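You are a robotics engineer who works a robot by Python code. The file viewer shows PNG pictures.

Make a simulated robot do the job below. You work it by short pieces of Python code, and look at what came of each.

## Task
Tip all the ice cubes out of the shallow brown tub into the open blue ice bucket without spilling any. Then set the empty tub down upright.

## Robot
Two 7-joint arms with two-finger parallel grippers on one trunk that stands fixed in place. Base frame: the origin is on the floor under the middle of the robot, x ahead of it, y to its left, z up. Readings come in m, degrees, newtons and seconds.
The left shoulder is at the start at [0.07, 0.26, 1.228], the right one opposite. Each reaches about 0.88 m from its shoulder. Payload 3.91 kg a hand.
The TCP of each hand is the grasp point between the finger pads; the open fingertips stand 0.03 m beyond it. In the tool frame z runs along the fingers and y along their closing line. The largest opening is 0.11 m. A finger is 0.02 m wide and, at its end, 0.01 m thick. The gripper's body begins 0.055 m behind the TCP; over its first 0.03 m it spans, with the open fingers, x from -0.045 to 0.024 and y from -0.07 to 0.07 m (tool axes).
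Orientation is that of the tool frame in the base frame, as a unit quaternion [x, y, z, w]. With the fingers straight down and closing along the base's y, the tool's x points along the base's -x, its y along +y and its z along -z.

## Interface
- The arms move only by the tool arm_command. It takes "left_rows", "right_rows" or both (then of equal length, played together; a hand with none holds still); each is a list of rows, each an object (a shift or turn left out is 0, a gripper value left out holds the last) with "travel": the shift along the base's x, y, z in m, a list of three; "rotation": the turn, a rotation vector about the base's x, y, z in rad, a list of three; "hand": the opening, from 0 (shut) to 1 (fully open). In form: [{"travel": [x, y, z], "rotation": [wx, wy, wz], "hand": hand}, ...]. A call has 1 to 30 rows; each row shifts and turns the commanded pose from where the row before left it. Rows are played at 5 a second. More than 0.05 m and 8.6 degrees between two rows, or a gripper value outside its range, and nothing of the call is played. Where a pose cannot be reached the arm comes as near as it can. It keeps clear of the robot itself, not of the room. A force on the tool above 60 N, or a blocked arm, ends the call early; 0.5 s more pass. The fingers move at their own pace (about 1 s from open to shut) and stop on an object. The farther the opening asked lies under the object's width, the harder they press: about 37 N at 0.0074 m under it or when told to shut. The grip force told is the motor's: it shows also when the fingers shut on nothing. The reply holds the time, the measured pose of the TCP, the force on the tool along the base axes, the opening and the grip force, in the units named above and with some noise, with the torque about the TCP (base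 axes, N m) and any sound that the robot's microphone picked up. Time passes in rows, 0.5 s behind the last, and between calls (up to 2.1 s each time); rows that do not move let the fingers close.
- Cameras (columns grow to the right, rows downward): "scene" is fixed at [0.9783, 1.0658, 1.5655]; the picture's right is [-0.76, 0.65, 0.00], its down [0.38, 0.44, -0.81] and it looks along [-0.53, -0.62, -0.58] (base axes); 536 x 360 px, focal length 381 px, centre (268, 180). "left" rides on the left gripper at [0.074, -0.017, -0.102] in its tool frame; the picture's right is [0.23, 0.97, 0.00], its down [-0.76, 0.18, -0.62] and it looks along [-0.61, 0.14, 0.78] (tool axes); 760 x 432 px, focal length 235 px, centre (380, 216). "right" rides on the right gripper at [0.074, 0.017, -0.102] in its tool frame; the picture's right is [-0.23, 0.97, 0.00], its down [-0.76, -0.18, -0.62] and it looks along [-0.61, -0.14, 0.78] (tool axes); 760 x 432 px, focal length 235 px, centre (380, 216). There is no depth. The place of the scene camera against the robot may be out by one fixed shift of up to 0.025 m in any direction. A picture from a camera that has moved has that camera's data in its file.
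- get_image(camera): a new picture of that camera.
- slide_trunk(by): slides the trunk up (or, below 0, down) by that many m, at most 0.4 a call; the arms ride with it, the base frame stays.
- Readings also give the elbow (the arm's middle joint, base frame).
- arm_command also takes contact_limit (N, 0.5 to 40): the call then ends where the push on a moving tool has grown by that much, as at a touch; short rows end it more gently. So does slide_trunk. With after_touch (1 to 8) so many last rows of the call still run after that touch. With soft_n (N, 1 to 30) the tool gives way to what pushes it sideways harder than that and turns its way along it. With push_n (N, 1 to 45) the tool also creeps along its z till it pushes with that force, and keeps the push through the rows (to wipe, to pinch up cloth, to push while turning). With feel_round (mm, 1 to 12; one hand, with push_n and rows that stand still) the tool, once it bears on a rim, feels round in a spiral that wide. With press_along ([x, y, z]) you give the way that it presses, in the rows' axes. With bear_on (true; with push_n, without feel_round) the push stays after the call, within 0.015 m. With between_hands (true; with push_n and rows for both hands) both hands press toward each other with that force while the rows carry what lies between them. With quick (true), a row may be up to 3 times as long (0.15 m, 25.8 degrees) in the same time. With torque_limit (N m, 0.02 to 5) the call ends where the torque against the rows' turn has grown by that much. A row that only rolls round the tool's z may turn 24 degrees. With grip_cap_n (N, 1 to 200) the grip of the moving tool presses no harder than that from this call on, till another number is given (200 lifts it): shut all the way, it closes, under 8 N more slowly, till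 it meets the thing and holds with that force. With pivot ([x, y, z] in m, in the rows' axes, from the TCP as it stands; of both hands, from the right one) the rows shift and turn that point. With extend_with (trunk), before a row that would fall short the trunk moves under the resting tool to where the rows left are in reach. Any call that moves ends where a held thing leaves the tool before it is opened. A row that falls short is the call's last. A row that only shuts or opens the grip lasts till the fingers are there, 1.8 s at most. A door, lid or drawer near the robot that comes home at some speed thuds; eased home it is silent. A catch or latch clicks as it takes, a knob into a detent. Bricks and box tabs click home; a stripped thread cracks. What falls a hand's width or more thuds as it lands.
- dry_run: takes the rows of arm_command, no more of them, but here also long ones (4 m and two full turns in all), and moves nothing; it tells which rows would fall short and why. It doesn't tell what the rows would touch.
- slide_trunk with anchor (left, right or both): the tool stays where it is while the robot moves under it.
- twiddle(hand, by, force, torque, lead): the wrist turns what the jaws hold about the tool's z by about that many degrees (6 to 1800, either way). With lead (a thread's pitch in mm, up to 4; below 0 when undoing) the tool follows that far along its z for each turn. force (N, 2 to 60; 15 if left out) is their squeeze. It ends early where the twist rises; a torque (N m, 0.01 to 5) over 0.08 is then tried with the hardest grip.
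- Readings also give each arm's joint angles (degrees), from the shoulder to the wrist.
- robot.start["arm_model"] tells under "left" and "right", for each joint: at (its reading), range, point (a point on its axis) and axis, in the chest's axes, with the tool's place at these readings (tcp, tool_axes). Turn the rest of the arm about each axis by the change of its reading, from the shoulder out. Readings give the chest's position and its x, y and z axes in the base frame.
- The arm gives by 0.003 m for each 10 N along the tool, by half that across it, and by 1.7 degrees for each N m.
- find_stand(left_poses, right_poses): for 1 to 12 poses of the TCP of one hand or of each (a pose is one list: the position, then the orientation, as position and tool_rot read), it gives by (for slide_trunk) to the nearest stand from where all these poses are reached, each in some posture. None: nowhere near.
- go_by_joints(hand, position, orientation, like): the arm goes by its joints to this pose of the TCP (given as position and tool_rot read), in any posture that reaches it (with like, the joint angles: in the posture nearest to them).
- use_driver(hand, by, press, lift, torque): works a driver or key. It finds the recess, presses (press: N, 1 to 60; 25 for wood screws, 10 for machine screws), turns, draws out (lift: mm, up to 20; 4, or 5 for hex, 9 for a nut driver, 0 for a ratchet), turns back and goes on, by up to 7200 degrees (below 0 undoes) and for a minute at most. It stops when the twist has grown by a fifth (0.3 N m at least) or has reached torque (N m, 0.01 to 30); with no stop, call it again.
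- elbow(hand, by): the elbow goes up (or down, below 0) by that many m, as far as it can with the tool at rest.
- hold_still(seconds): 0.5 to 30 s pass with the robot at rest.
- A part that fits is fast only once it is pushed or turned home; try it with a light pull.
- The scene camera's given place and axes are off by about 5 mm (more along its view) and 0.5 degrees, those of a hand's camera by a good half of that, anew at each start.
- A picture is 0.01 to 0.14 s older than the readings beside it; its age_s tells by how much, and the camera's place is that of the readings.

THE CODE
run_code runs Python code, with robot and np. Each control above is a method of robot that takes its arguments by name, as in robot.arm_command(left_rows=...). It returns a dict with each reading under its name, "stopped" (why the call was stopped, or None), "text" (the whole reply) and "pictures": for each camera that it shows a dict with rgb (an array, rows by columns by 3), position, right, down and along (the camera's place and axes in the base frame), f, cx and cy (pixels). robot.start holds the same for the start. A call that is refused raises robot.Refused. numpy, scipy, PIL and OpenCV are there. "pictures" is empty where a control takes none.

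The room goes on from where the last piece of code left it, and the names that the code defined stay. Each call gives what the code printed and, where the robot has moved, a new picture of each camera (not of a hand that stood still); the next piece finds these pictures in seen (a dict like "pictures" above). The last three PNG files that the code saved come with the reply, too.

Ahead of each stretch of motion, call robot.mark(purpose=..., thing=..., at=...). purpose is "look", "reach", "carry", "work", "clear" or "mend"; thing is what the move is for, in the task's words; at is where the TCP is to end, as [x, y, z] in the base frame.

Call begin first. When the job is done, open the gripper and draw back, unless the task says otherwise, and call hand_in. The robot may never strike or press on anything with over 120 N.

Request:
begin()

```text
The code runs in /workdir/runs/start0.
t: 0.0
left_position: [0.4185, 0.4398, 1.2667]
left_tool_rot: [-0.001, 1.0, -0.001, 0.001]
left_wrist_force: [0.1, -0.3, 0.5]
left_ft_torque: [-0.02, 0.0, -0.01]
left_grip_width: 0.11
left_grasp_force: 0.0
left_joint angles: [-11.0, 145.7, 16.9, 105.2, -68.2, 51.0, 130.2]
left_elbow: [0.1592, 0.4663, 1.5334]
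right_position: [0.3855, 0.0413, 1.2651]
right_tool_rot: [0.0, 1.0, 0.001, 0.001]
right_wrist_force: [0.6, -0.2, 0.3]
right_ft_torque: [-0.04, -0.02, -0.02]
right_grip_width: 0.1101
right_grasp_force: 0.0
right_joint angles: [155.0, -5.6, -116.2, 98.3, -40.9, 58.6, -154.4]
right_elbow: [0.24, -0.1942, 1.5618]
trunk travel left (down, up): [-0.738, 0.202]
chest position: [-0.0006, 0.0012, 1.2285]
chest axes: [[1.0, 0.0004, -0.0001], [-0.0004, 1.0, -0.0002], [0.0001, 0.0002, 1.0]]
at 0 s; pictures: scene, right, left
```

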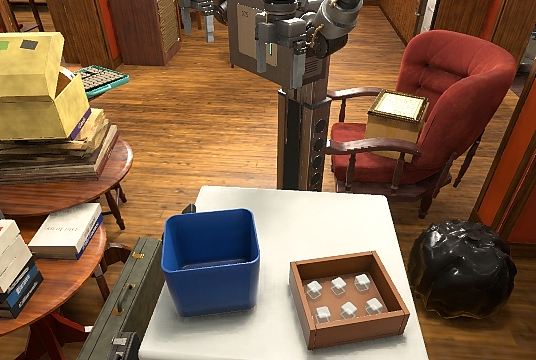

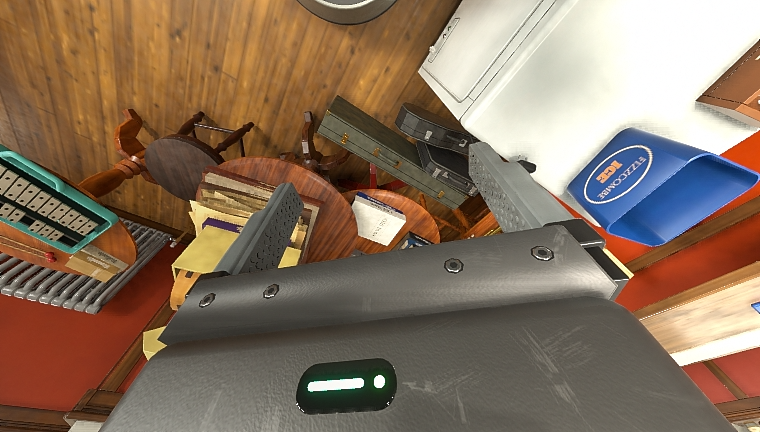

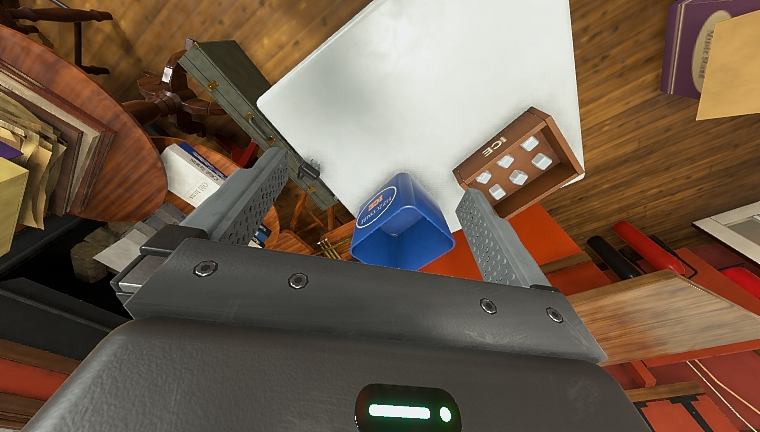

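```python
from PIL import Image
import json
S=robot.start
print(S.keys())
for k,p in S['pictures'].items():
    print(k,{a:(np.round(b,4).tolist() if a!='rgb' else b.shape) for a,b in p.items()})
print(S['arm_model'])
P=S['pictures']
def crop(p,box,s,name):
    im=Image.fromarray(p['rgb']).crop(box)
    im=im.resize((im.width*s,im.height*s),Image.BICUBIC); im.save(name)
crop(P['scene'],(140,180,440,360),5,'a.png')
crop(P['left'],(330,80,610,290),5,'b.png')
crop(P['right'],(540,20,760,260),5,'c.png')
```

```text
dict_keys(['stopped', 'text', 't', 'left_position', 'left_tool_rot', 'left_wrist_force', 'left_ft_torque', 'left_grip_width', 'left_grasp_force', 'left_joint angles', 'left_elbow', 'right_position', 'right_tool_rot', 'right_wrist_force', 'right_ft_torque', 'right_grip_width', 'right_grasp_force', 'right_joint angles', 'right_elbow', 'trunk travel left (down, up)', 'chest position', 'chest axes', 'pictures', 'arm_model'])
scene {'position': [0.9783, 1.0658, 1.5655], 'right': [-0.7635, 0.6458, 0.0], 'down': [0.376, 0.4445, -0.813], 'along': [-0.5251, -0.6207, -0.5822], 'f': 380.8, 'cx': 268.0, 'cy': 180.0, 'age_s': 0.046, 'rgb': (360, 536, 3)}
right {'position': [0.3111, 0.059, 1.3681], 'right': [0.2249, 0.9743, 0.0012], 'down': [0.7624, -0.1767, 0.6225], 'along': [0.6068, -0.1391, -0.7827], 'f': 234.7, 'cx': 380.0, 'cy': 216.0, 'age_s': 0.025, 'rgb': (432, 760, 3)}
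left {'position': [0.3457, 0.4219, 1.3685], 'right': [-0.2287, 0.9735, -0.0005], 'down': [0.7607, 0.179, 0.6239], 'along': [0.6074, 0.1423, -0.7815], 'f': 234.7, 'cx': 380.0, 'cy': 216.0, 'age_s': 0.031, 'rgb': (432, 760, 3)}
{'left': {'at': [-10.97, 145.74, 16.85, 105.16, -68.24, 51.05, 130.19], 'range': [[-66.0, 170.0], [-23.0, 147.0], [-147.0, 147.0], [2.0, 144.0], [-84.0, 84.0], [-115.0, 115.0], [-172.0, 172.0]], 'point': [[0.0698, 0.1875, 0.0001], [0.0698, 0.2599, 0.0001], [0.0877, 0.3238, 0.0923], [0.1594, 0.4654, 0.3066], [0.3799, 0.3925, 0.2766], [0.4187, 0.4386, 0.2278], [0.4187, 0.4386, 0.1728]], 'axis': [[0.0, -1.0, -0.0002], [0.9818, 0.0, -0.1901], [-0.1571, -0.5627, -0.8116], [0.1822, 0.7912, -0.5838], [-0.4054, -0.4805, -0.7777], [-0.7644, 0.6447, 0.0002], [0.0001, -0.0001, 1.0]], 'slides': [False, False, False, False, False, False, False], 'tcp': [0.4187, 0.4386, 0.0378], 'tool_axes': [[-1.0, -0.0008, 0.0001], [-0.0008, 1.0, 0.0001], [-0.0001, 0.0001, -1.0]]}, 'right': {'at': [154.97, -5.58, -116.22, 98.34, -40.86, 58.61, -154.38], 'range': [[-66.0, 170.0], [-23.0, 147.0], [-147.0, 147.0], [2.0, 144.0], [-84.0, 84.0], [-115.0, 115.0], [-172.0, 172.0]], 'point': [[0.0698, -0.188, 0.0], [0.0698, -0.2604, 0.0], [0.1176, -0.2494, 0.1024], [0.2404, -0.196, 0.3331], [0.3243, 0.0128, 0.2682], [0.3839, 0.0414, 0.2278], [0.3839, 0.0414, 0.1728]], 'axis': [[0.0, -1.0, -0.0002], [0.9061, 0.0001, -0.423], [0.421, 0.097, 0.9019], [-0.8311, 0.4397, 0.3406], [0.4692, 0.2255, 0.8538], [-0.4332, 0.9013, 0.0], [0.0003, 0.0002, -1.0]], 'slides': [False, False, False, False, False, False, False], 'tcp': [0.384, 0.0415, 0.0378], 'tool_axes': [[-1.0, -0.0009, -0.0003], [-0.0009, 1.0, 0.0002], [0.0003, 0.0002, -1.0]]}}
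at 0 s; pictures: a.png, b.png, c.png
```

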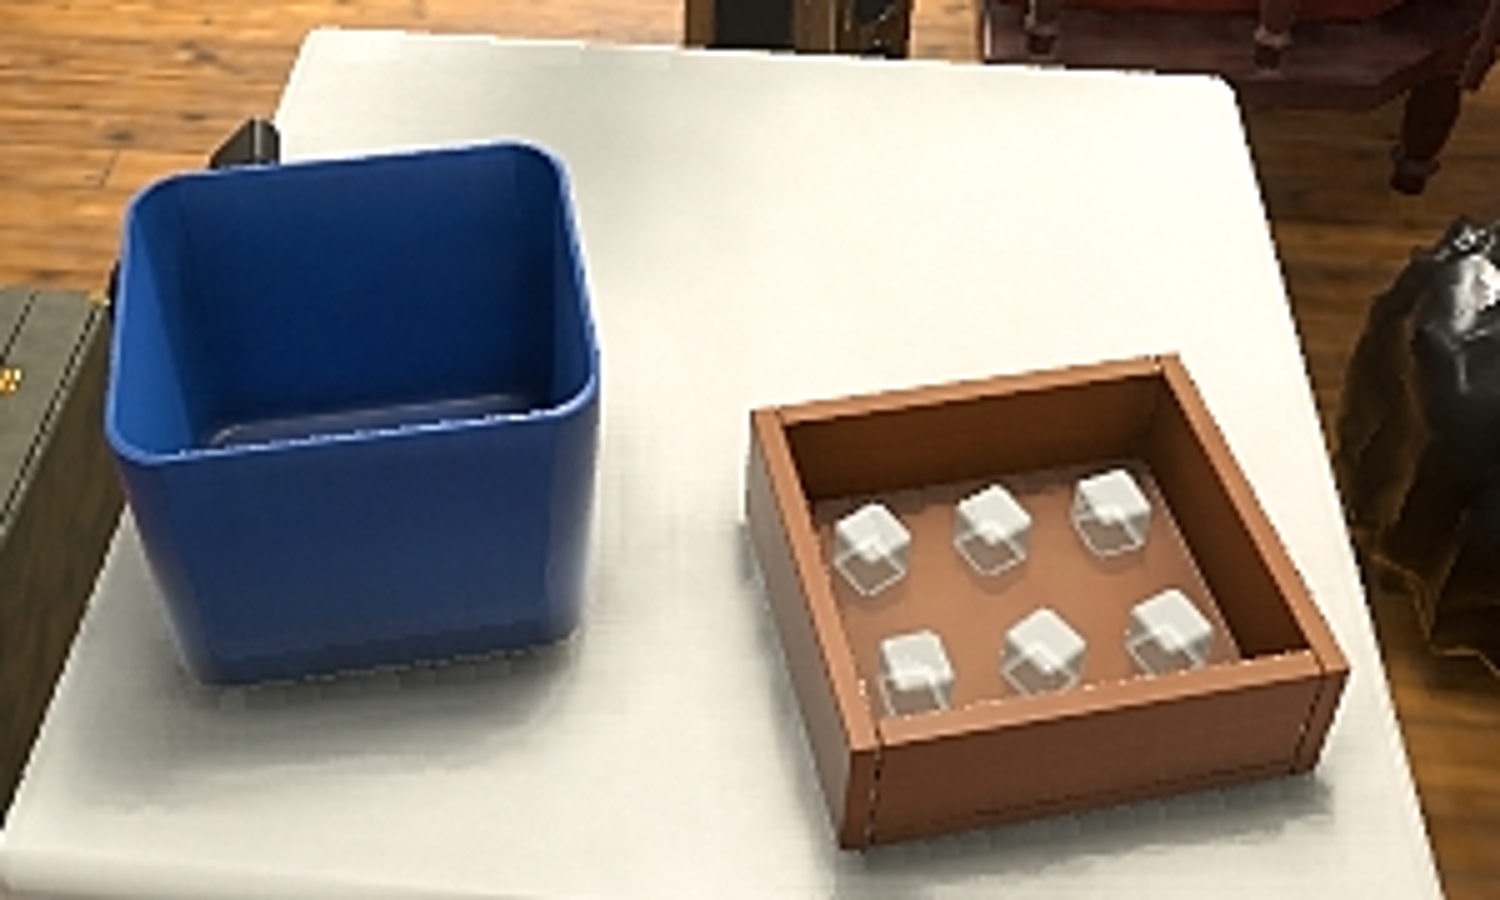

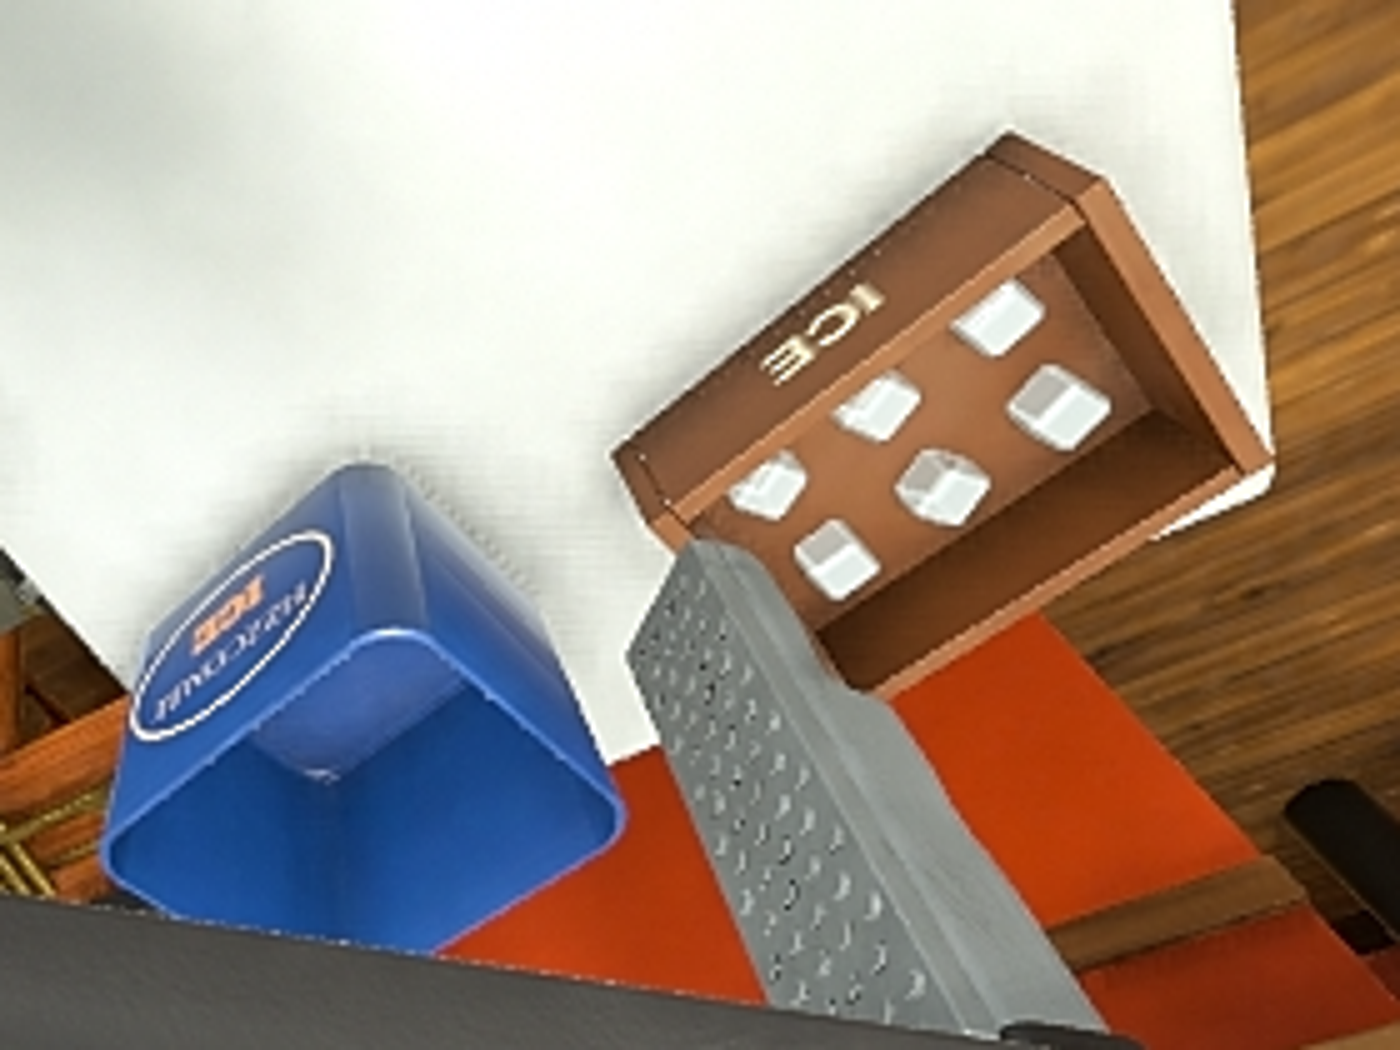

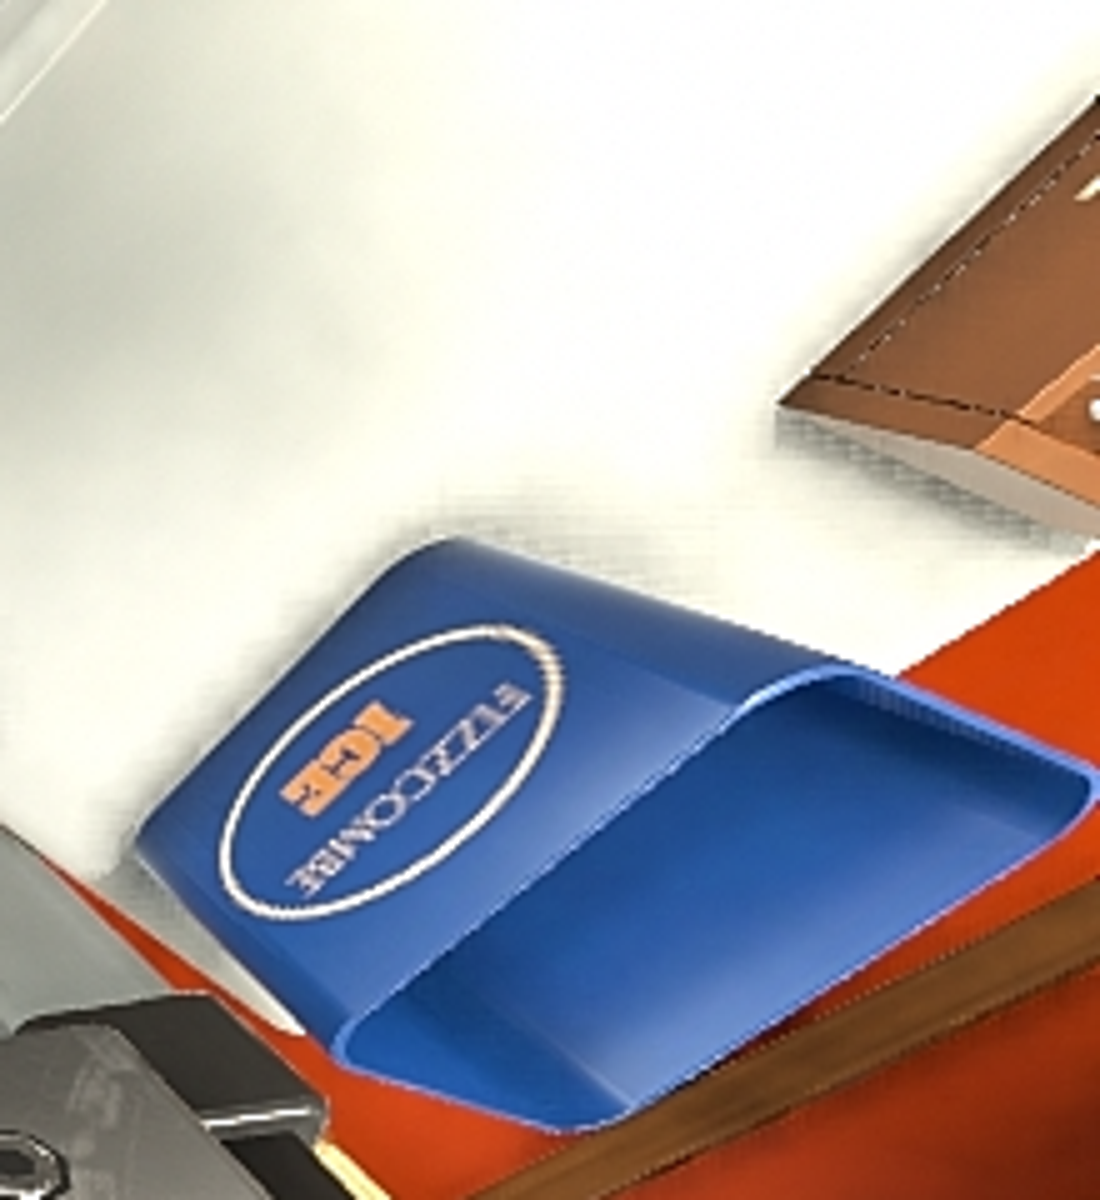

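```python
def ray(p,u,v):
    d=np.array(p['along'])+np.array(p['right'])*(u-p['cx'])/p['f']+np.array(p['down'])*(v-p['cy'])/p['f']
    return np.array(p['position']),d/np.linalg.norm(d)
def tri(obs):
    A=np.zeros((3,3));b=np.zeros(3);rs=[]
    for p,u,v in obs:
        o,d=ray(p,u,v);M=np.eye(3)-np.outer(d,d);A+=M;b+=M@o;rs.append((o,M))
    x=np.linalg.solve(A,b)
    return x,[np.round(M@(x-o),4) for o,M in rs]
def proj(p,X):
    d=np.asarray(X)-np.array(p['position']);z=d@np.array(p['along'])
    return np.stack([p['cx']+p['f']*(d@np.array(p['right']))/z,p['cy']+p['f']*(d@np.array(p['down']))/z],-1)
def onz(p,u,v,z):
    o,d=ray(p,u,v);return o+d*(z-o[2])/d[2]
sc=lambda x,y:(P['scene'],140+x/5,180+y/5)
lc=lambda x,y:(P['left'],330+x/5,80+y/5)
rc=lambda x,y:(P['right'],540+x/5,20+y/5)
for n,o in dict(At=[sc(752,411),lc(648,527),rc(975,447)],At2=[lc(648,527),rc(975,447)],Ab=[lc(611,455),rc(778,404)],Bt=[sc(1177,353),lc(1103,180)],Ct=[sc(1350,668),lc(1274,461)],
   bukB=[sc(545,148),lc(385,632),rc(825,668)],bukC=[sc(590,405),lc(622,820),rc(1098,785)],bukA=[sc(145,190),lc(103,860),rc(335,1055)],bukD=[sc(125,455),rc(590,1133)]).items():
    x,r=tri(o);print(n,np.round(x,4),r)
```

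```text
At [0.5648 0.653  0.9233] [array([ 0.0007, -0.0004, -0.0002]), array([-0.0024,  0.    , -0.0012]), array([0.0017, 0.0004, 0.0014])]
At2 [0.566  0.6542 0.9216] [array([-0.0022,  0.0002, -0.001 ]), array([ 0.0022, -0.0002,  0.001 ])]
Ab [0.5663 0.654  0.8548] [array([-0.002 ,  0.0002, -0.0008]), array([ 0.002 , -0.0002,  0.0008])]
Bt [0.3936 0.7527 0.9236] [array([ 0.0019, -0.0016, -0.001 ]), array([-0.0019,  0.0016,  0.001 ])]
Ct [0.477  0.8992 0.9223] [array([ 0.0009, -0.0007, -0.0005]), array([-0.0009,  0.0007,  0.0005])]
bukB [0.5847 0.5329 1.0112] [array([ 0.0002, -0.001 ,  0.0008]), array([-0.0034,  0.0022, -0.0016]), array([ 0.0032, -0.0012,  0.0008])]
bukC [0.6624 0.6632 1.0054] [array([-0.0006,  0.0003,  0.0001]), array([-0.0026,  0.0003, -0.0021]), array([ 0.0032, -0.0006,  0.0021])]
bukA [0.7366 0.4448 1.01  ] [array([-0.0001,  0.001 , -0.0011]), array([-0.0011, -0.002 , -0.0013]), array([0.0012, 0.001 , 0.0024])]
bukD [0.8134 0.5705 1.007 ] [array([-0.0004,  0.0003, -0.0001]), array([ 0.0004, -0.0003,  0.0001])]
at 0 s; pictures: none, as the robot has not moved
```

```python
zt=0.923
for n,(x,y) in dict(A=(752,411),B=(1177,353),C=(1350,668),D=(851,752),Ai=(785,425),Bi=(1163,373),Ci=(1311,650),Di=(876,719)).items():
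    print(n,np.round(onz(*sc(x,y),zt),4))
for n,(x,y) in dict(A=(648,527),B=(1103,180),C=(1274,461),Bi=(1084,222),Ci=(1236,466),Ai=(688,528)).items():
    print('L',n,np.round(onz(*lc(x,y),zt),4))
for n,(x,y) in dict(Cb=(1313,770),Db=(840,850)).items():
    print(n,np.round(onz(*sc(x,y),0.855),4))
for n,(x,y) in dict(Ab=(611,455),Bb=(1008,130)).items():
    print(n,np.round(onz(*lc(x,y),0.855),4))
zb=1.008
pts=[(185,172),(350,155),(510,140),(560,170),(582,270),(600,370),(560,418),(370,440),(180,463),(110,440),(115,320),(128,210)]
B=np.array([onz(*sc(*q),zb) for q in pts]);print(np.round(B,4))
pts=[(130,820),(345,645),(425,650),(615,795),(610,848),(440,955),(175,915),(105,875)]
BL=np.array([onz(*lc(*q),zb) for q in pts]);print(np.round(BL,4))
pts=[(350,1025),(735,708),(880,675),(1090,765),(1075,828),(640,1112),(540,1128),(350,1072)]
BR=np.array([onz(*rc(*q),zb) for q in pts]);print(np.round(BR,4))
# table
for q in [(202,186),(387,195),(138,350),(428,360)]: print(np.round(onz(P['scene'],*q,0.855),3))
for q in [(256,103),(584,178),(569,0),(372,0)]: print(np.round(onz(P['left'],*q,0.855),3))
import matplotlib; matplotlib.use('Agg')
```

```text
A [0.5638 0.653  0.923 ]
B [0.3903 0.7536 0.923 ]
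C [0.4762 0.8999 0.923 ]
D [0.6503 0.8001 0.923 ]
Ai [0.5582 0.6684 0.923 ]
Bi [0.4054 0.7571 0.923 ]
Ci [0.4807 0.8854 0.923 ]
Di [0.6331 0.7964 0.923 ]
L A [0.568  0.6537 0.923 ]
L B [0.3955 0.7509 0.923 ]
L C [0.4775 0.8972 0.923 ]
L Bi [0.41  0.754 0.923]
L Ci [0.4832 0.8833 0.923 ]
L Ai [0.5645 0.6711 0.923 ]
Cb [0.4769 0.8999 0.855 ]
Db [0.6495 0.7994 0.855 ]
Ab [0.5686 0.654  0.855 ]
Bb [0.395  0.7504 0.855 ]
[[0.7158 0.4409 1.008 ]
 [0.6531 0.4786 1.008 ]
 [0.5916 0.5169 1.008 ]
 [0.5871 0.548  1.008 ]
 [0.6198 0.6043 1.008 ]
 [0.6499 0.6531 1.008 ]
 [0.6775 0.6625 1.008 ]
 [0.7394 0.6245 1.008 ]
 [0.8002 0.5878 1.008 ]
 [0.8149 0.5607 1.008 ]
 [0.7833 0.5042 1.008 ]
 [0.7474 0.4473 1.008 ]]
[[0.7136 0.4546 1.008 ]
 [0.6008 0.5191 1.008 ]
 [0.5961 0.5498 1.008 ]
 [0.6513 0.6534 1.008 ]
 [0.6821 0.6648 1.008 ]
 [0.7705 0.6159 1.008 ]
 [0.7709 0.4856 1.008 ]
 [0.751  0.4494 1.008 ]]
[[0.7181 0.4435 1.008 ]
 [0.5929 0.5167 1.008 ]
 [0.5902 0.5562 1.008 ]
 [0.6448 0.6475 1.008 ]
 [0.6737 0.6612 1.008 ]
 [0.8015 0.5838 1.008 ]
 [0.8028 0.5463 1.008 ]
 [0.747  0.4531 1.008 ]]
[0.516 0.199 0.855]
[0.112 0.602 0.855]
[0.906 0.583 0.855]
[0.487 0.963 0.855]
[0.518 0.204 0.855]
[0.512 0.98  0.855]
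[0.241 0.71  0.855]
[0.314 0.401 0.855]
Traceback (most recent call last):
  File "code3", line 21, in <module>
    import matplotlib; matplotlib.use('Agg')
    ^^^^^^^^^^^^^^^^^
ModuleNotFoundError: No module named 'matplotlib'
at 0 s; pictures: none, as the robot has not moved
```

```python
from scipy.spatial.transform import Rotation as R, Slerp
ang=np.radians(-30)
U=np.array([np.cos(ang),np.sin(ang),0]);V=np.array([-np.sin(ang),np.cos(ang),0]);Z=np.array([0,0,1.])
RT0=np.stack([U,V,Z],1)
TC=np.array([0.521,0.776,0.923]) # rim centre
for q in [(872,532),(992,512),(1112,492),(915,655),(1043,635),(1172,618)]:
    print(np.round(RT0.T@(onz(*sc(*q),0.891)-TC),4))
for a,b in zip([(872,532),(992,512),(1112,492),(915,655),(1043,635),(1172,618)],[(775,497),(888,415),(1005,325),(845,575),(952,497),(1075,420)]):
    x,r=tri([sc(*a),lc(*b)]);print(np.round(RT0.T@(x-TC),4),r[0])
x,r=tri([sc(1143,460),lc(1052,252)]);print('floor corner',np.round(RT0.T@(x-TC),4),r[0])
M=S['arm_model']['left']
q0=np.array(M['at']);PT=np.array(M['point']);AX=np.array(M['axis']);AX/=np.linalg.norm(AX,axis=1)[:,None];RG=np.array(M['range'])
chest=np.array(S['chest position'])
def fk(q,ch=None):
    ch=chest if ch is None else ch
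    Rm=np.eye(3);t=np.zeros(3);pts=[];axs=[]
    for i in range(7):
        pts.append(Rm@PT[i]+t+ch);axs.append(Rm@AX[i])
        Ri=R.from_rotvec(AX[i]*np.radians(q[i]-q0[i])).as_matrix()
        t=t+Rm@(PT[i]-Ri@PT[i]);Rm=Rm@Ri
    return Rm@np.array(M['tcp'])+t+ch,Rm@np.array(M['tool_axes']).T,np.array(pts),np.array(axs)
print(fk(q0)[:2])
print(np.round(fk(np.zeros(7))[2],3),np.round(fk(np.zeros(7))[3],3),np.round(fk(np.zeros(7))[0],3))
G=TC-V*0.0795-Z*0.012
r=robot.dry_run(left_rows=[{'travel':(G+Z*0.08-np.array(S['left_position'])).tolist(),'rotation':[0,0,ang]},{'travel':[0,0,-0.08]}])
print(r)
```

```text
[ 0.0549 -0.0357 -0.032 ]
[-0.0003 -0.0369 -0.032 ]
[-0.0568 -0.038  -0.032 ]
[ 0.0547  0.0278 -0.032 ]
[-0.0004  0.028  -0.032 ]
[-0.0564  0.0296 -0.032 ]
[ 0.0567 -0.0331 -0.0285] [ 0.0005 -0.0005 -0.0001]
[ 0.0014 -0.0338 -0.028 ] [ 0.0002 -0.0002 -0.    ]
[-0.0535 -0.0353 -0.0285] [ 0.0011 -0.001  -0.0005]
[ 0.0565  0.0298 -0.0288] [ 0.0006 -0.0006 -0.0001]
[ 0.0008  0.0285 -0.0311] [ 0.0006 -0.0005 -0.0002]
[-0.0547  0.0306 -0.0305] [ 0.0007 -0.0006 -0.0003]
floor corner [-0.0776 -0.0512 -0.0297] [-0.0008  0.0007  0.0004]
(array([0.4181, 0.4398, 1.2663]), array([[-1.e+00, -8.e-04, -1.e-04],
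       [-8.e-04,  1.e+00,  1.e-04],
       [ 1.e-04,  1.e-04, -1.e+00]]))
[[0.069 0.189 1.229]
 [0.069 0.261 1.229]
 [0.069 0.261 1.115]
 [0.1   0.261 0.85 ]
 [0.069 0.261 0.618]
 [0.069 0.261 0.54 ]
 [0.069 0.261 0.485]] [[ 0. -1. -0.]
 [ 1. -0.  0.]
 [-0. -0.  1.]
 [-0. -1. -0.]
 [ 1. -0.  0.]
 [-0. -1. -0.]
 [-0. -0.  1.]] [0.069 0.261 0.35 ]
{'stopped': None, 'text': 'every row is in reach', 'every row is in reach': '', 'pictures': {}}
at 0 s; pictures: scene
```

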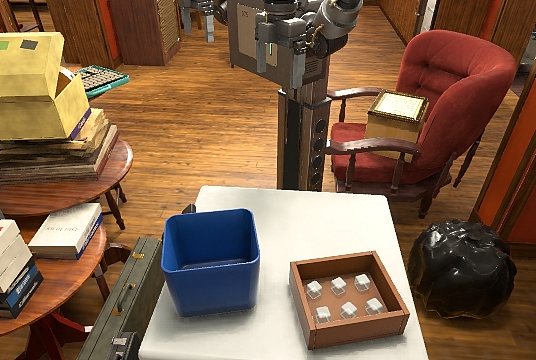

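```python
BC=np.array([0.700,0.551,1.008]);BH=np.array([0.095,0.085])
def box_pts(h,c,step=0.01):
    g=[np.linspace(-a,a,max(2,int(2*a/step)+1)) for a in h];out=[]
    for i in range(3):
        for s in (-1,1):
            gg=list(g);gg[i]=np.array([s*h[i]]);out.append(np.stack(np.meshgrid(*gg),-1).reshape(-1,3))
    return np.vstack(out)+c
TUB=box_pts([0.1,0.085,0.034],[0,0,-0.034],0.006)
HAND=np.vstack([box_pts([0.0345,0.07,0.015],[-0.0105,0,-0.07]),box_pts([0.05,0.06,0.07],[0,0,-0.155]),box_pts([0.025,0.025,0.025],[0.074,-0.017,-0.11]),box_pts([0.01,0.025,0.0425],[0,0,-0.0125])])
def dbucket(X):
    L=(X-BC)@RT0;rr=0.025
    q=np.abs(L[:,:2])-(BH-rr)
    d=np.linalg.norm(np.maximum(q,0),axis=1)+np.minimum(q.max(1),0)-rr
    dh=np.maximum(np.abs(d+0.002)-0.002,0)
    return np.hypot(dh,np.maximum(L[:,2],0)).min()
def grasp_T(lean,gu=0.0,depth=0.012):
    Rg=R.from_rotvec([0,np.radians(lean),0]).as_matrix()@np.diag([-1.,1,-1])  # lean>0: hand toward +u
    return np.array([gu,-0.0795,-depth]),Rg
def tub_pose(psi,th,corner,lipw,beta=45):
    dl=np.array([corner*np.cos(np.radians(beta)),np.sin(np.radians(beta)),0])
    yaw=np.radians(psi)-np.arctan2(dl[1],dl[0])
    dw=np.array([np.cos(np.radians(psi)),np.sin(np.radians(psi)),0])
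    Rt=R.from_rotvec(np.cross(Z,dw)*np.radians(th)).as_matrix()@R.from_rotvec(Z*yaw).as_matrix()
    return lipw-Rt@np.array([corner*0.089,0.074,0]),Rt
def ik(p,Rm,q,it=60):
    q=q.copy();mid=RG.mean(1);hw=(RG[:,1]-RG[:,0])/2
    for k in range(it):
        pp,RR,pts,axs=fk(q)
        e=np.r_[p-pp,0.3*R.from_matrix(Rm@RR.T).as_rotvec()]
        if np.linalg.norm(e)<2e-4 and k>3:break
        J=np.vstack([np.cross(axs,pp-pts).T,0.3*axs.T])
        Jp=J.T@np.linalg.inv(J@J.T+1e-4*np.eye(6))
        x=(q-mid)/hw
        dq=Jp@e+(np.eye(7)-Jp@J)@(-0.05*x**7)*(k<4)
        q=np.clip(q+np.degrees(np.clip(dq,-.2,.2)),RG[:,0],RG[:,1])
    return q,np.linalg.norm(e)
def rows_from(poses,p,Rm):
    out=[]
    for ps in poses:
        r={'travel':(ps[0]-p).tolist(),'rotation':R.from_matrix(ps[1]@Rm.T).as_rotvec().tolist()}
        if len(ps)>2 and ps[2] is not None:r['hand']=float(ps[2])
        out.append(r);p,Rm=ps[0],ps[1]
    return out
def interp(a,b,n):
    rv=R.from_matrix(b[1]@a[1].T).as_rotvec()
    return [(a[0]+(b[0]-a[0])*t,R.from_rotvec(rv*t).as_matrix()@a[1]) for t in np.linspace(0,1,n+1)[1:]]
p0=np.array(S['left_position']);R0=R.from_quat(S['left_tool_rot']).as_matrix()
def evalplan(corner,psi,lean,dry=False,verbose=False):
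    gp,gR=grasp_T(lean)
    tool=lambda T:(T[0]+T[1]@gp,T[1]@gR)
    dw=np.array([np.cos(np.radians(psi)),np.sin(np.radians(psi)),0])
    keys=[tool((TC+Z*0.08,RT0)),tool((TC,RT0)),tool((TC+Z*0.18,RT0))]
    hc=1
    for th in (20,45,70,90,110,130):
        for h in np.arange(0.0,0.15,0.005):
            T=tub_pose(psi,th,corner,BC-dw*0.02+Z*h)
            if dbucket(TUB@T[1].T+T[0])>0.015:break
        keys.append(tool(T));hc=min(hc,dbucket(HAND@keys[-1][1].T+keys[-1][0]))
        if verbose:print(th,h)
    q=q0.copy();prev=(p0,R0);em=0;qs=[];ez=9
    for k in keys:
        for ps in interp(prev,k,5):
            q,e=ik(ps[0],ps[1],q,25);em=max(em,e);qs.append(q);ez=min(ez,fk(q)[2][3:,2].min())
        prev=k
        if verbose:print(np.round(k[0],3),np.round(q),np.round(fk(q)[2][3],2),round(e,4))
    qs=np.array(qs)[9:]
    marg=np.minimum(qs-RG[:,0],RG[:,1]-qs).min(0)
    print(corner,psi,lean,'err %.4f handclr %.3f minz %.2f'%(em,hc,ez),'marg',np.round(marg),'travel',np.round(np.abs(np.diff(qs,axis=0)).sum()))
    if dry:print('   ',robot.dry_run(left_rows=rows_from(keys,p0,R0))['text'][:300])
for lean in (0,-20):
    for psi in (-45,-75,-100,-120,-165):evalplan(1,psi,lean,True)
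for lean in (0,20):
    for psi in (105,130,150,195):evalplan(-1,psi,lean,True)
```

```text
1 -45 0 err 0.6334 handclr 0.012 minz 1.05 marg [ 0.  0. 68.  3.  8.  0. 60.] travel 1215.0
    left hand would fall short: row 4, 5, 6, 7, 8, 9 (row 4: joint 2 at its end (1 is at the shoulder); short by 0.031 m and 23.0 degrees; no clear posture reaches the last pose from here; with extend_with the robot looks for a place from which the rows are in reach)
1 -75 0 err 0.7574 handclr 0.022 minz 1.05 marg [  0.   0. 101.  25.   0.  21.  91.] travel 855.0
    left hand would fall short: row 4, 5, 6, 7, 8, 9 (row 4: joint 1, 2 at its end (1 is at the shoulder); short by 0.063 m and 43.0 degrees; another posture of the arm reaches the last pose; with extend_with the robot looks for a place from which the rows are in reach)
1 -100 0 err 0.5690 handclr 0.026 minz 1.05 marg [ 0.  0. 94.  3.  0. 23. 91.] travel 1201.0
    left hand would fall short: row 4, 5, 6, 7, 8, 9 (row 4: joint 1, 2 at its end (1 is at the shoulder); short by 0.107 m and 58.0 degrees; another posture of the arm reaches the last pose; with extend_with the robot looks for a place from which the rows are in reach)
1 -120 0 err 0.5669 handclr 0.024 minz 1.05 marg [  0.   0. 110.   2.   0.  23.  86.] travel 1426.0
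    left hand would fall short: row 4, 5, 6, 7, 8, 9 (row 4: joint 1, 2 at its end (1 is at the shoulder); short by 0.163 m and 80.0 degrees; another posture of the arm reaches the last pose; with extend_with the robot looks for a place from which the rows are in reach)
1 -165 0 err 0.3589 handclr 0.016 minz 1.05 marg [  0.   0. 114.   2.   0.  33.   5.] travel 1374.0
    left hand would fall short: row 4, 5, 6, 9 (row 4: joint 1, 2 at its end (1 is at the shoulder); short by 0.275 m and 126.0 degrees; another posture of the arm reaches the last pose; with extend_with the robot looks for a place from which the rows are in reach)
1 -45 -20 err 0.5677 handclr 0.036 minz 1.04 marg [ 0.  0. 79.  1. 46.  0. 75.] travel 1161.0
    left hand would fall short: row 5, 6, 7, 8, 9 (row 5: joint 1, 2 at its end (1 is at the shoulder); short by 0.028 m and 11.0 degrees; no clear posture reaches the last pose from here; with extend_with the robot looks for a place from which the rows are in reach)
1 -75 -20 err 0.5295 handclr 0.033 minz 1.04 marg [ 0.  0. 96.  3.  6.  0.  6.] travel 1307.0
    left hand would fall short: row 4, 5, 6, 7, 8, 9 (row 4: joint 1 at its end (1 is at the shoulder); short by 0.066 m and 46.0 degrees; no clear posture reaches the last pose from here; it does with the tool turned by [-3.0, 13.0, -27.0] degrees about the base axes; with extend_with the robot looks f
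1 -100 -20 err 0.4996 handclr 0.041 minz 1.04 marg [  0.   0. 101.   0.   0.   8.  94.] travel 1461.0
    left hand would fall short: row 4, 5, 6, 7, 8, 9 (row 4: joint 1 at its end (1 is at the shoulder); short by 0.14 m and 77.0 degrees; another posture of the arm reaches the last pose; with extend_with the robot looks for a place from which the rows are in reach)
1 -120 -20 err 1.5511 handclr 0.043 minz 0.96 marg [0. 0. 0. 0. 0. 8. 0.] travel 2027.0
    left hand would fall short: row 4, 5, 6, 7, 8, 9 (row 4: joint 1 at its end (1 is at the shoulder); short by 0.196 m and 96.0 degrees; another posture of the arm reaches the last pose; with extend_with the robot looks for a place from which the rows are in reach)
1 -165 -20 err 0.6966 handclr 0.033 minz 1.04 marg [  0.   0. 117.   5.  24.   7.  73.] travel 1965.0
    left hand would fall short: row 4, 5, 6, 7, 8, 9 (row 4: joint 1 at its end (1 is at the shoulder); short by 0.288 m and 132.0 degrees; another posture of the arm reaches the last pose; with extend_with the robot looks for a place from which the rows are in reach)
-1 105 0 err 0.4248 handclr 0.016 minz 1.05 marg [ 0.  0. 41. 14. 26.  0. 53.] travel 541.0
    left hand would fall short: row 4, 5, 6, 7, 8, 9 (row 4: joint 2 at its end (1 is at the shoulder); short by 0.134 m and 6.0 degrees; no clear posture reaches the last pose from here; with extend_with the robot looks for a place from which the rows are in reach)
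-1 130 0 err 0.4241 handclr 0.024 minz 1.05 marg [ 0.  0. 94. 31.  0. 47.  0.] travel 892.0
    left hand would fall short: row 4, 5, 7, 8, 9 (row 4: joint 2 at its end (1 is at the shoulder); short by 0.227 m and 16.0 degrees; another posture of the arm reaches the last pose; with extend_with the robot looks for a place from which the rows are in reach)
-1 150 0 err 0.3120 handclr 0.020 minz 1.05 marg [  0.   0. 100.   5.   0.  40.   1.] travel 936.0
    left hand would fall short: row 4, 5, 8, 9 (row 4: joint 2 at its end (1 is at the shoulder); short by 0.264 m and 29.0 degrees; another posture of the arm reaches the last pose; with extend_with the robot looks for a place from which the rows are in reach)
-1 195 0 err 1.1197 handclr 0.024 minz 1.00 marg [ 0.  0. 48.  0. 12.  0.  0.] travel 2671.0
    left hand would fall short: row 4, 5, 6, 8, 9 (row 4: joint 1, 2 at its end (1 is at the shoulder); short by 0.253 m and 53.0 degrees; another posture of the arm reaches the last pose; with extend_with the robot looks for a place from which the rows are in reach)
-1 105 20 err 0.4839 handclr 0.033 minz 1.12 marg [ 0.  0. 26.  0. 33.  0. 18.] travel 1022.0
    left hand would fall short: row 2, 3, 4, 5, 6, 7, 8, 9 (row 2: joint 1, 2 at its end (1 is at the shoulder); short by 0.071 m and 0.0 degrees; no clear posture reaches the last pose from here; with extend_with the robot looks for a place from which the rows are in reach)
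-1 130 20 err 0.5934 handclr 0.042 minz 1.12 marg [ 0.  0. 64.  3.  0. 11.  0.] travel 1219.0
    left hand would fall short: row 2, 3, 4, 5, 6, 7, 8, 9 (row 2: joint 1, 2 at its end (1 is at the shoulder); short by 0.071 m and 0.0 degrees; another posture of the arm reaches the last pose; with extend_with the robot looks for a place from which the rows are in reach)
-1 150 20 err 0.3189 handclr 0.043 minz 1.12 marg [ 0.  0. 92.  1.  0.  4.  0.] travel 1204.0
    left hand would fall short: row 2, 3, 4, 5, 6, 8, 9 (row 2: joint 1, 2 at its end (1 is at the shoulder); short by 0.071 m and 0.0 degrees; another posture of the arm reaches the last pose; with extend_with the robot looks for a place from which the rows are in reach)
-1 195 20 err 0.4393 handclr 0.035 minz 1.10 marg [ 0.  0. 90.  0.  0.  6.  0.] travel 1495.0
    left hand would fall short: row 2, 3, 4, 5, 6, 9 (row 2: joint 1, 2 at its end (1 is at the shoulder); short by 0.071 m and 0.0 degrees; another posture of the arm reaches the last pose; with extend_with the robot looks for a place from which the rows are in reach)
at 0 s; pictures: scene
```

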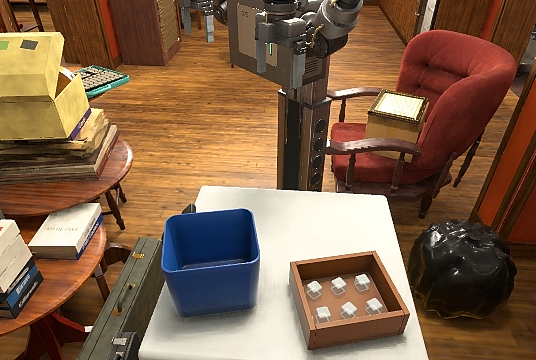

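```python
import time
_,_,P0z,A0z=fk(np.zeros(7),np.zeros(3));tcp0,Rz0=fk(np.zeros(7),np.zeros(3))[:2]
KK=[np.array([[0,-a[2],a[1]],[a[2],0,-a[0]],[-a[1],a[0],0]]) for a in A0z];KK2=[k@k for k in KK];I3=np.eye(3)
def fk(q,ch=None):
    ch=chest if ch is None else ch
    Rm=I3;t=np.zeros(3);pts=np.empty((7,3));axs=np.empty((7,3));qr=np.radians(q);s=np.sin(qr);c=1-np.cos(qr)
    for i in range(7):
        pts[i]=Rm@P0z[i]+t;axs[i]=Rm@A0z[i]
        Rm=Rm@(I3+s[i]*KK[i]+c[i]*KK2[i]);t=pts[i]-Rm@P0z[i]
    return Rm@tcp0+t+ch,Rm@Rz0,pts+ch,axs
rng=np.random.default_rng(0)
def allsol(p,Rm,n=60):
    out=[]
    for i in range(n):
        q,e=ik(p,Rm,rng.uniform(RG[:,0],RG[:,1]),60)
        if e<1e-3:out.append(q)
    return sorted(out,key=lambda q:q[2])
gp,gR=grasp_T(0)
tool=lambda T:(T[0]+T[1]@gp,T[1]@gR)
t=time.time()
for q in allsol(*tool((TC,RT0)),80):print(np.round(q),np.round(fk(q)[2][3],2))
print(time.time()-t)
for psi,corner in((-75,1),(-100,1),(150,-1)):
  dw=np.array([np.cos(np.radians(psi)),np.sin(np.radians(psi)),0])
  for th,h in((45,.06),(90,.02),(125,.02)):
    print(psi,th)
    for q in allsol(*tool(tub_pose(psi,th,corner,BC-dw*0.02+Z*h)),40)[::2]:print('  ',np.round(q),np.round(fk(q)[2][3],2))
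```

```text
[ 104.   57. -147.   51.  -56.   33.   60.] [0.29 0.57 1.26]
[ 104.   57. -147.   51.  -56.   33.   60.] [0.29 0.57 1.26]
[  97.   59. -128.   44.  -69.   25.   49.] [0.29 0.57 1.23]
[  94.   59. -122.   42.  -72.   22.   46.] [0.29 0.57 1.23]
[ 84.  58. -94.  31. -83.   6.  33.] [0.29 0.57 1.2 ]
[ 84.  58. -93.  30. -83.   5.  33.] [0.3  0.57 1.2 ]
[ 83.  58. -90.  29. -84.   4.  31.] [0.3  0.56 1.2 ]
[  53.   41.   -1.   35.   80. -114. -143.] [0.32 0.51 1.08]
[  39.   37.   21.   60.   31. -114. -100.] [0.28 0.5  1.02]
[  39.   36.   26.   61.   22. -113.  -93.] [0.28 0.5  1.01]
[  39.   34.   34.   63.    3. -113.  -79.] [0.28 0.49 1.01]
[  40.   33.   41.   62.  -16. -113.  -66.] [0.28 0.49 1.01]
[  45.   34.   52.   55.  -49. -115.  -41.] [0.3  0.49 1.03]
[ 93.  35. 117.  43.  71.  23. 159.] [0.36 0.5  1.23]
[100.  36. 130.  52.  55.  33. 144.] [0.36 0.5  1.26]
[101.  36. 133.  54.  51.  35. 141.] [0.36 0.5  1.27]
[105.  38. 139.  57.  41.  39. 133.] [0.35 0.51 1.28]
[106.  38. 142.  59.  36.  40. 129.] [0.35 0.51 1.29]
[108.  39. 145.  60.  30.  41. 125.] [0.35 0.51 1.29]
[108.  39. 146.  60.  29.  41. 124.] [0.35 0.51 1.29]
[109.  40. 147.  60.  27.  41. 122.] [0.34 0.52 1.29]
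[109.  40. 147.  60.  27.  41. 123.] [0.34 0.52 1.29]
[109.  40. 147.  60.  27.  41. 123.] [0.34 0.52 1.29]
[109.  40. 147.  60.  27.  41. 123.] [0.34 0.52 1.29]
[109.  40. 147.  60.  27.  41. 123.] [0.34 0.52 1.29]
[109.  40. 147.  60.  27.  41. 123.] [0.34 0.52 1.29]
[109.  40. 147.  60.  27.  41. 123.] [0.34 0.52 1.29]
0.6936302185058594
-75 45
   [  85.   36.  -56.   32.   47. -110.  172.] [0.39 0.46 1.22]
   [  85.   36.  -56.   32.   47. -110.  172.] [0.39 0.46 1.22]
   [  83.   40.  -50.   41.   29. -112. -172.] [0.38 0.48 1.21]
   [  82.   40.  -49.   42.   26. -112. -170.] [0.37 0.49 1.21]
   [ 93.  23. -44.   2.  56. -87. 161.] [0.42 0.39 1.27]
   [  88.   37.  -27.   31.  -48. -110. -108.] [0.38 0.48 1.25]
   [108.  16. 108.  31.  48.  63.  72.] [0.41 0.39 1.33]
   [108.  20. 110.  21.  56.  68.  80.] [0.4  0.42 1.32]
   [113.  11. 132.  46.  -9.  62.  24.] [0.42 0.36 1.35]
   [ 95.  22. 139.   2. -56.  84. -19.] [0.41 0.42 1.24]
   [ 95.  22. 139.   2. -56.  84. -19.] [0.41 0.42 1.24]
   [101.  18. 147.  15. -58.  72. -20.] [0.42 0.4  1.27]
-75 90
   [  83.   18. -112.   11.   73. -115.  162.] [0.43 0.35 1.17]
   [  83.   18. -112.   11.   73. -115.  162.] [0.43 0.35 1.17]
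   [  92.   18.  -67.   11.  -73. -115.  -67.] [0.44 0.35 1.25]
   [87. -5. 66. 37. 59. 62. 95.] [0.45 0.25 1.22]
   [ 89.  -1.  67.  27.  68.  66. 106.] [0.45 0.28 1.23]
   [ 85. -10.  72.  48.  40.  62.  78.] [0.45 0.23 1.21]
   [ 81.  11.  87.   2. -71.  96. -17.] [0.43 0.36 1.17]
   [ 81.  10.  88.   3. -72.  95. -17.] [0.43 0.36 1.17]
   [ 89. -12. 101.  53. -22.  63.  31.] [0.45 0.21 1.22]
   [ 86.  -1. 114.  26. -69.  67. -11.] [0.45 0.28 1.19]
-75 125
   [  81.    5. -107.    2.  -46. -113.  -85.] [0.44 0.26 1.16]
   [  81.    6. -105.    5.  -47. -115.  -84.] [0.44 0.27 1.16]
   [ 69.   5.  50.  10. -48. 104.   6.] [0.43 0.32 1.12]
   [ 67.   2.  55.  18. -47.  97.   8.] [0.42 0.3  1.1 ]
   [71. -8. 55. 31. 35. 88. 82.] [0.43 0.23 1.12]
   [72. -8. 56. 30. 37. 89. 84.] [0.43 0.23 1.13]
   [ 66.  -1.  59.  24. -43.  93.  12.] [0.42 0.28 1.09]
   [ 66.  -9.  61.  39. -16.  84.  38.] [0.42 0.23 1.09]
   [76. -4. 62. 19. 47. 97. 94.] [0.44 0.26 1.15]
-100 45
   [ 102.   31.  -56.    3.  -41.  -67. -129.] [0.4  0.43 1.31]
   [  90.   38.  -37.   27.  -34.  -85. -138.] [0.38 0.48 1.25]
   [  87.   39.  -33.   32.  -25.  -88. -146.] [0.38 0.48 1.24]
   [ 83.  35. -33.  34.  22. -89. 172.] [0.39 0.46 1.21]
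   [ 83.  35. -33.  34.  22. -89. 172.] [0.39 0.46 1.21]
   [  82.   37.  -32.   37.    4.  -91. -172.] [0.38 0.48 1.21]
   [ 90.  26. -27.  13.  43. -74. 150.] [0.41 0.42 1.26]
   [106.  23. 112.  17.  42.  53.  51.] [0.4  0.43 1.31]
   [106.  23. 112.  16.  42.  53.  51.] [0.4  0.44 1.31]
   [106.  24. 113.  15.  43.  54.  52.] [0.39 0.44 1.31]
   [105.  25. 114.  12.  43.  56.  53.] [0.39 0.45 1.3 ]
   [111.  16. 128.  36.  11.  49.  21.] [0.41 0.39 1.34]
   [112.  17. 141.  37. -10.  49.   2.] [0.41 0.39 1.34]
   [112.  18. 147.  35. -19.  49.  -5.] [0.41 0.39 1.34]
-100 90
   [  96.   43. -121.   69.   59. -113. -172.] [0.37 0.5  1.24]
   [  80.   44.  -64.   72.  -50. -111.  -98.] [0.36 0.51 1.19]
   [  79.   42.  -59.   68.  -62. -113.  -90.] [0.37 0.5  1.19]
   [62.  3. 10. 65. 72. -5. 98.] [0.42 0.29 1.08]
   [ 81. -20.  77.  77.  12.  22.  56.] [0.43 0.16 1.18]
   [103. -13. 130.  74. -40.  16.  22.] [0.44 0.2  1.3 ]
   [108.  -7. 147.  71. -55.   9.  11.] [0.44 0.23 1.32]
-100 125
   [ 46. -10.  22.  75.  39.  38.  92.] [0.36 0.21 0.99]
   [ 53. -21.  53.  78.  -2.  42.  67.] [0.37 0.15 1.03]
   [ 74. -21. 106.  69. -62.  29.  31.] [0.42 0.15 1.12]
   [ 78. -19. 117.  66. -72.  23.  25.] [0.43 0.16 1.14]
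150 45
   [ 111.   30. -136.   32.  -25.   49.  147.] [0.39 0.43 1.33]
   [ 106.   24. -126.   14.  -42.   54.  129.] [0.42 0.39 1.31]
   [ 85.  18.  35.  26. -35. -83.  21.] [0.42 0.4  1.23]
   [ 83.  12.  38.  36. -10. -90.  -2.] [0.43 0.36 1.21]
   [ 99.  15.  45.   9.  43. -70. -52.] [0.42 0.38 1.3 ]
   [100.  17.  47.   3.  41. -67. -50.] [0.41 0.39 1.31]
150 90
   [ 83.  70. -85.  78.   1.  22. 133.] [0.23 0.6  1.21]
   [ 76.  69. -73.  78.  -4.  22. 129.] [0.23 0.6  1.2 ]
   [ 57.  63. -37.  77. -26.  19. 115.] [0.24 0.59 1.15]
   [ -63.  144.  -25.   62.   81.  -17. -172.] [0.35 0.49 1.34]
   [ 52.  58. -22.  75. -37.  16. 107.] [0.25 0.58 1.12]
   [-59. 130.   3.  70.  59.   5. 172.] [0.29 0.55 1.33]
   [ 53.  39.  18.  66. -72.  -6.  82.] [0.32 0.51 1.08]
   [ 55.  35.  27.  63. -78. -14.  78.] [0.33 0.49 1.08]
   [  89.    0.   95.   78.   -5. -108.  -45.] [0.45 0.29 1.22]
150 125
   [  75.   64. -122.   61.   84.   11.  161.] [0.25 0.59 1.16]
   [ 63.  66. -97.  66.  73.  22. 155.] [0.23 0.6  1.14]
   [ 51.  67. -75.  70.  62.  28. 148.] [0.21 0.6  1.12]
   [ 25.  59. -22.  77.  24.  40. 125.] [0.18 0.58 1.06]
   [ 22.  47.   8.  78. -15.  41. 102.] [0.19 0.54 1.  ]
   [ 38.  29.  46.  66. -74.  21.  66.] [0.28 0.47 0.99]
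   [ 43.  27.  56.  61. -84.  11.  61.] [0.31 0.45 1.  ]
at 0 s; pictures: none, as the robot has not moved
```

```python
def evalplan(corner,psi,lean,seed,verbose=False,beta=45,back=0.02):
    gp,gR=grasp_T(lean)
    tool=lambda T:(T[0]+T[1]@gp,T[1]@gR)
    dw=np.array([np.cos(np.radians(psi)),np.sin(np.radians(psi)),0])
    keys=[tool((TC+Z*0.08,RT0)),tool((TC,RT0)),tool((TC+Z*0.18,RT0))]
    hc=1
    for th in (20,45,70,90,110,130):
        for h in np.arange(0.0,0.15,0.005):
            T=tub_pose(psi,th,corner,BC-dw*back+Z*h)
            if dbucket(TUB@T[1].T+T[0])>0.015:break
        keys.append(tool(T));hc=min(hc,dbucket(HAND@keys[-1][1].T+keys[-1][0]))
        if verbose:print(th,h)
    q,e=ik(*keys[0],np.array(seed,float));prev=keys[0];em=0;qs=[];ez=9
    for k in keys:
        for ps in interp(prev,k,5):
            q,e=ik(ps[0],ps[1],q,25);em=max(em,e);qs.append(q);ez=min(ez,fk(q)[2][3:,2].min())
        prev=k
        if verbose:print(np.round(k[0],3),np.round(q),np.round(fk(q)[2][3],2),round(e,4))
    qs=np.array(qs)
    marg=np.minimum(qs-RG[:,0],RG[:,1]-qs).min(0)
    print(corner,psi,lean,'err %.4f handclr %.3f minz %.2f'%(em,hc,ez),'marg',np.round(marg),'travel',np.round(np.abs(np.diff(qs,axis=0)).sum()))
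seed=[105,38,135,57,41,39,133]
for lean in (0,-15):
    for psi in (-75,-85,-95,-105,-120,-140):evalplan(1,psi,lean,seed)
evalplan(1,-90,-15,seed,True)
for lean in (0,-15):
    gp,gR=grasp_T(lean)
    qg,e=ik(*tool((TC+Z*0.10,RT0)),np.array(seed,float));print(np.round(qg),e)
    for t in np.linspace(0,1,11):
        p,Rm,pts,_=fk(q0+(qg-q0)*t);print(np.round(p,3),np.round(Rm[:,2],2),np.round(pts[3],2))
```

```text
1 -75 0 err 0.0049 handclr 0.022 minz 1.02 marg [45. 10.  0. 15. 27. 23. 32.] travel 739.0
1 -85 0 err 0.1337 handclr 0.024 minz 0.99 marg [45.  4.  0.  0. 28. 32. 32.] travel 858.0
1 -95 0 err 1.5354 handclr 0.025 minz 0.75 marg [ 0.  0.  0.  0.  0. 24.  0.] travel 2305.0
1 -105 0 err 0.3059 handclr 0.026 minz 0.98 marg [45.  0.  0.  0. 19. 25. 32.] travel 1095.0
1 -120 0 err 1.1482 handclr 0.024 minz 1.05 marg [31.  4.  0.  0.  0.  0.  0.] travel 2159.0
1 -140 0 err 1.5209 handclr 0.014 minz 0.96 marg [ 0.  0.  0.  0.  0. 24.  0.] travel 2334.0
1 -75 -15 err 0.2036 handclr 0.029 minz 1.02 marg [41. 19.  0.  0. 21.  0. 31.] travel 1285.0
1 -85 -15 err 0.2699 handclr 0.032 minz 1.02 marg [41. 18.  0.  0. 17.  8. 31.] travel 1335.0
1 -95 -15 err 0.3208 handclr 0.036 minz 0.99 marg [41. 19.  0.  0.  0. 11. 31.] travel 1459.0
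1 -105 -15 err 0.8246 handclr 0.038 minz 0.94 marg [41. 26.  0.  0.  0. 15.  0.] travel 3056.0
1 -120 -15 err 0.5152 handclr 0.038 minz 1.02 marg [41.  0.  0.  0. 19. 11. 31.] travel 1602.0
1 -140 -15 err 0.5358 handclr 0.033 minz 1.01 marg [41.  4.  0.  5. 15. 12. 31.] travel 1639.0
20 0.07
45 0.06
70 0.05
90 0.03
110 0.01
130 0.0
[0.481 0.707 0.991] [118.  42. 132.  61.  54.  35. 133.] [0.32 0.53 1.34] 0.0
[0.481 0.707 0.911] [104.  44. 138.  56.  55.  28. 135.] [0.33 0.54 1.27] 0.0
[0.481 0.707 1.091] [129.  39. 125.  59.  62.  44. 141.] [0.3  0.52 1.39] 0.0
[0.654 0.736 1.125] [112.  32. 136.  18.  -5.  91.  28.] [0.37 0.48 1.32] 0.2729
[0.654 0.701 1.181] [ 99.  33. 140.   6.   4. 100.  22.] [0.37 0.49 1.25] 0.0926
[0.654 0.641 1.215] [ 94.  15. 125.   5. -52.  82. -17.] [0.43 0.38 1.24] 0.0001
[0.654 0.583 1.209] [ 87.   6. 119.   8. -77.  72. -27.] [0.44 0.33 1.19] 0.0001
[0.654 0.524 1.183] [ 79.  -2. 107.  20. -81.  67. -16.] [0.44 0.28 1.14] 0.0001
[0.654 0.47  1.147] [ 65.  -7.  73.  32. -60.  83.  10.] [0.42 0.25 1.08] 0.0
1 -90 -15 err 0.2729 handclr 0.034 minz 1.01 marg [41. 16.  0.  0.  2. 12. 31.] travel 1414.0
[117.  34. 130.  61.  46.  45. 134.] 1.3517141454143464e-05
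[0.418 0.44  1.266] [-0.  0. -1.] [0.16 0.47 1.54]
[0.446 0.393 1.394] [ 0.45 -0.32 -0.83] [0.09 0.52 1.51]
[0.386 0.372 1.558] [ 0.7  -0.61 -0.38] [0.04 0.57 1.45]
[0.23  0.395 1.691] [ 0.6  -0.78  0.16] [0.01 0.6  1.39]
[0.015 0.469 1.727] [ 0.2  -0.8   0.57] [0.01 0.63 1.31]
[-0.183  0.581  1.633] [-0.34 -0.66  0.67] [0.05 0.64 1.25]
[-0.282  0.703  1.431] [-0.8  -0.42  0.43] [0.11 0.64 1.21]
[-0.233  0.802  1.193] [-0.98 -0.17 -0.04] [0.18 0.62 1.2 ]
[-0.042  0.846  1.007] [-0.84  0.01 -0.54] [0.25 0.59 1.23]
[0.226 0.815 0.94 ] [-0.45  0.08 -0.89] [0.31 0.55 1.28]
[0.481 0.707 1.011] [ 0.  0. -1.] [0.34 0.49 1.35]
[122.  41. 132.  63.  52.  38. 132.] 1.5749015425108166e-05
[0.418 0.44  1.266] [-0.  0. -1.] [0.16 0.47 1.54]
[0.447 0.39  1.4  ] [ 0.47 -0.31 -0.83] [0.09 0.52 1.51]
[0.382 0.363 1.571] [ 0.72 -0.59 -0.37] [0.03 0.56 1.46]
[0.213 0.38  1.707] [ 0.61 -0.77  0.19] [0.   0.6  1.39]
[-0.02   0.447  1.738] [ 0.18 -0.79  0.58] [0.   0.62 1.33]
[-0.232  0.555  1.63 ] [-0.39 -0.67  0.64] [0.03 0.64 1.27]
[-0.336  0.678  1.409] [-0.83 -0.44  0.34] [0.08 0.64 1.23]
[-0.277  0.78   1.155] [-0.96 -0.2  -0.18] [0.15 0.63 1.21]
[-0.069  0.83   0.965] [-0.73 -0.03 -0.68] [0.22 0.61 1.23]
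[0.218 0.806 0.913] [-0.26 -0.01 -0.96] [0.28 0.58 1.28]
[0.481 0.707 1.011] [ 0.22 -0.13 -0.97] [0.31 0.53 1.35]
at 0 s; pictures: none, as the robot has not moved
```

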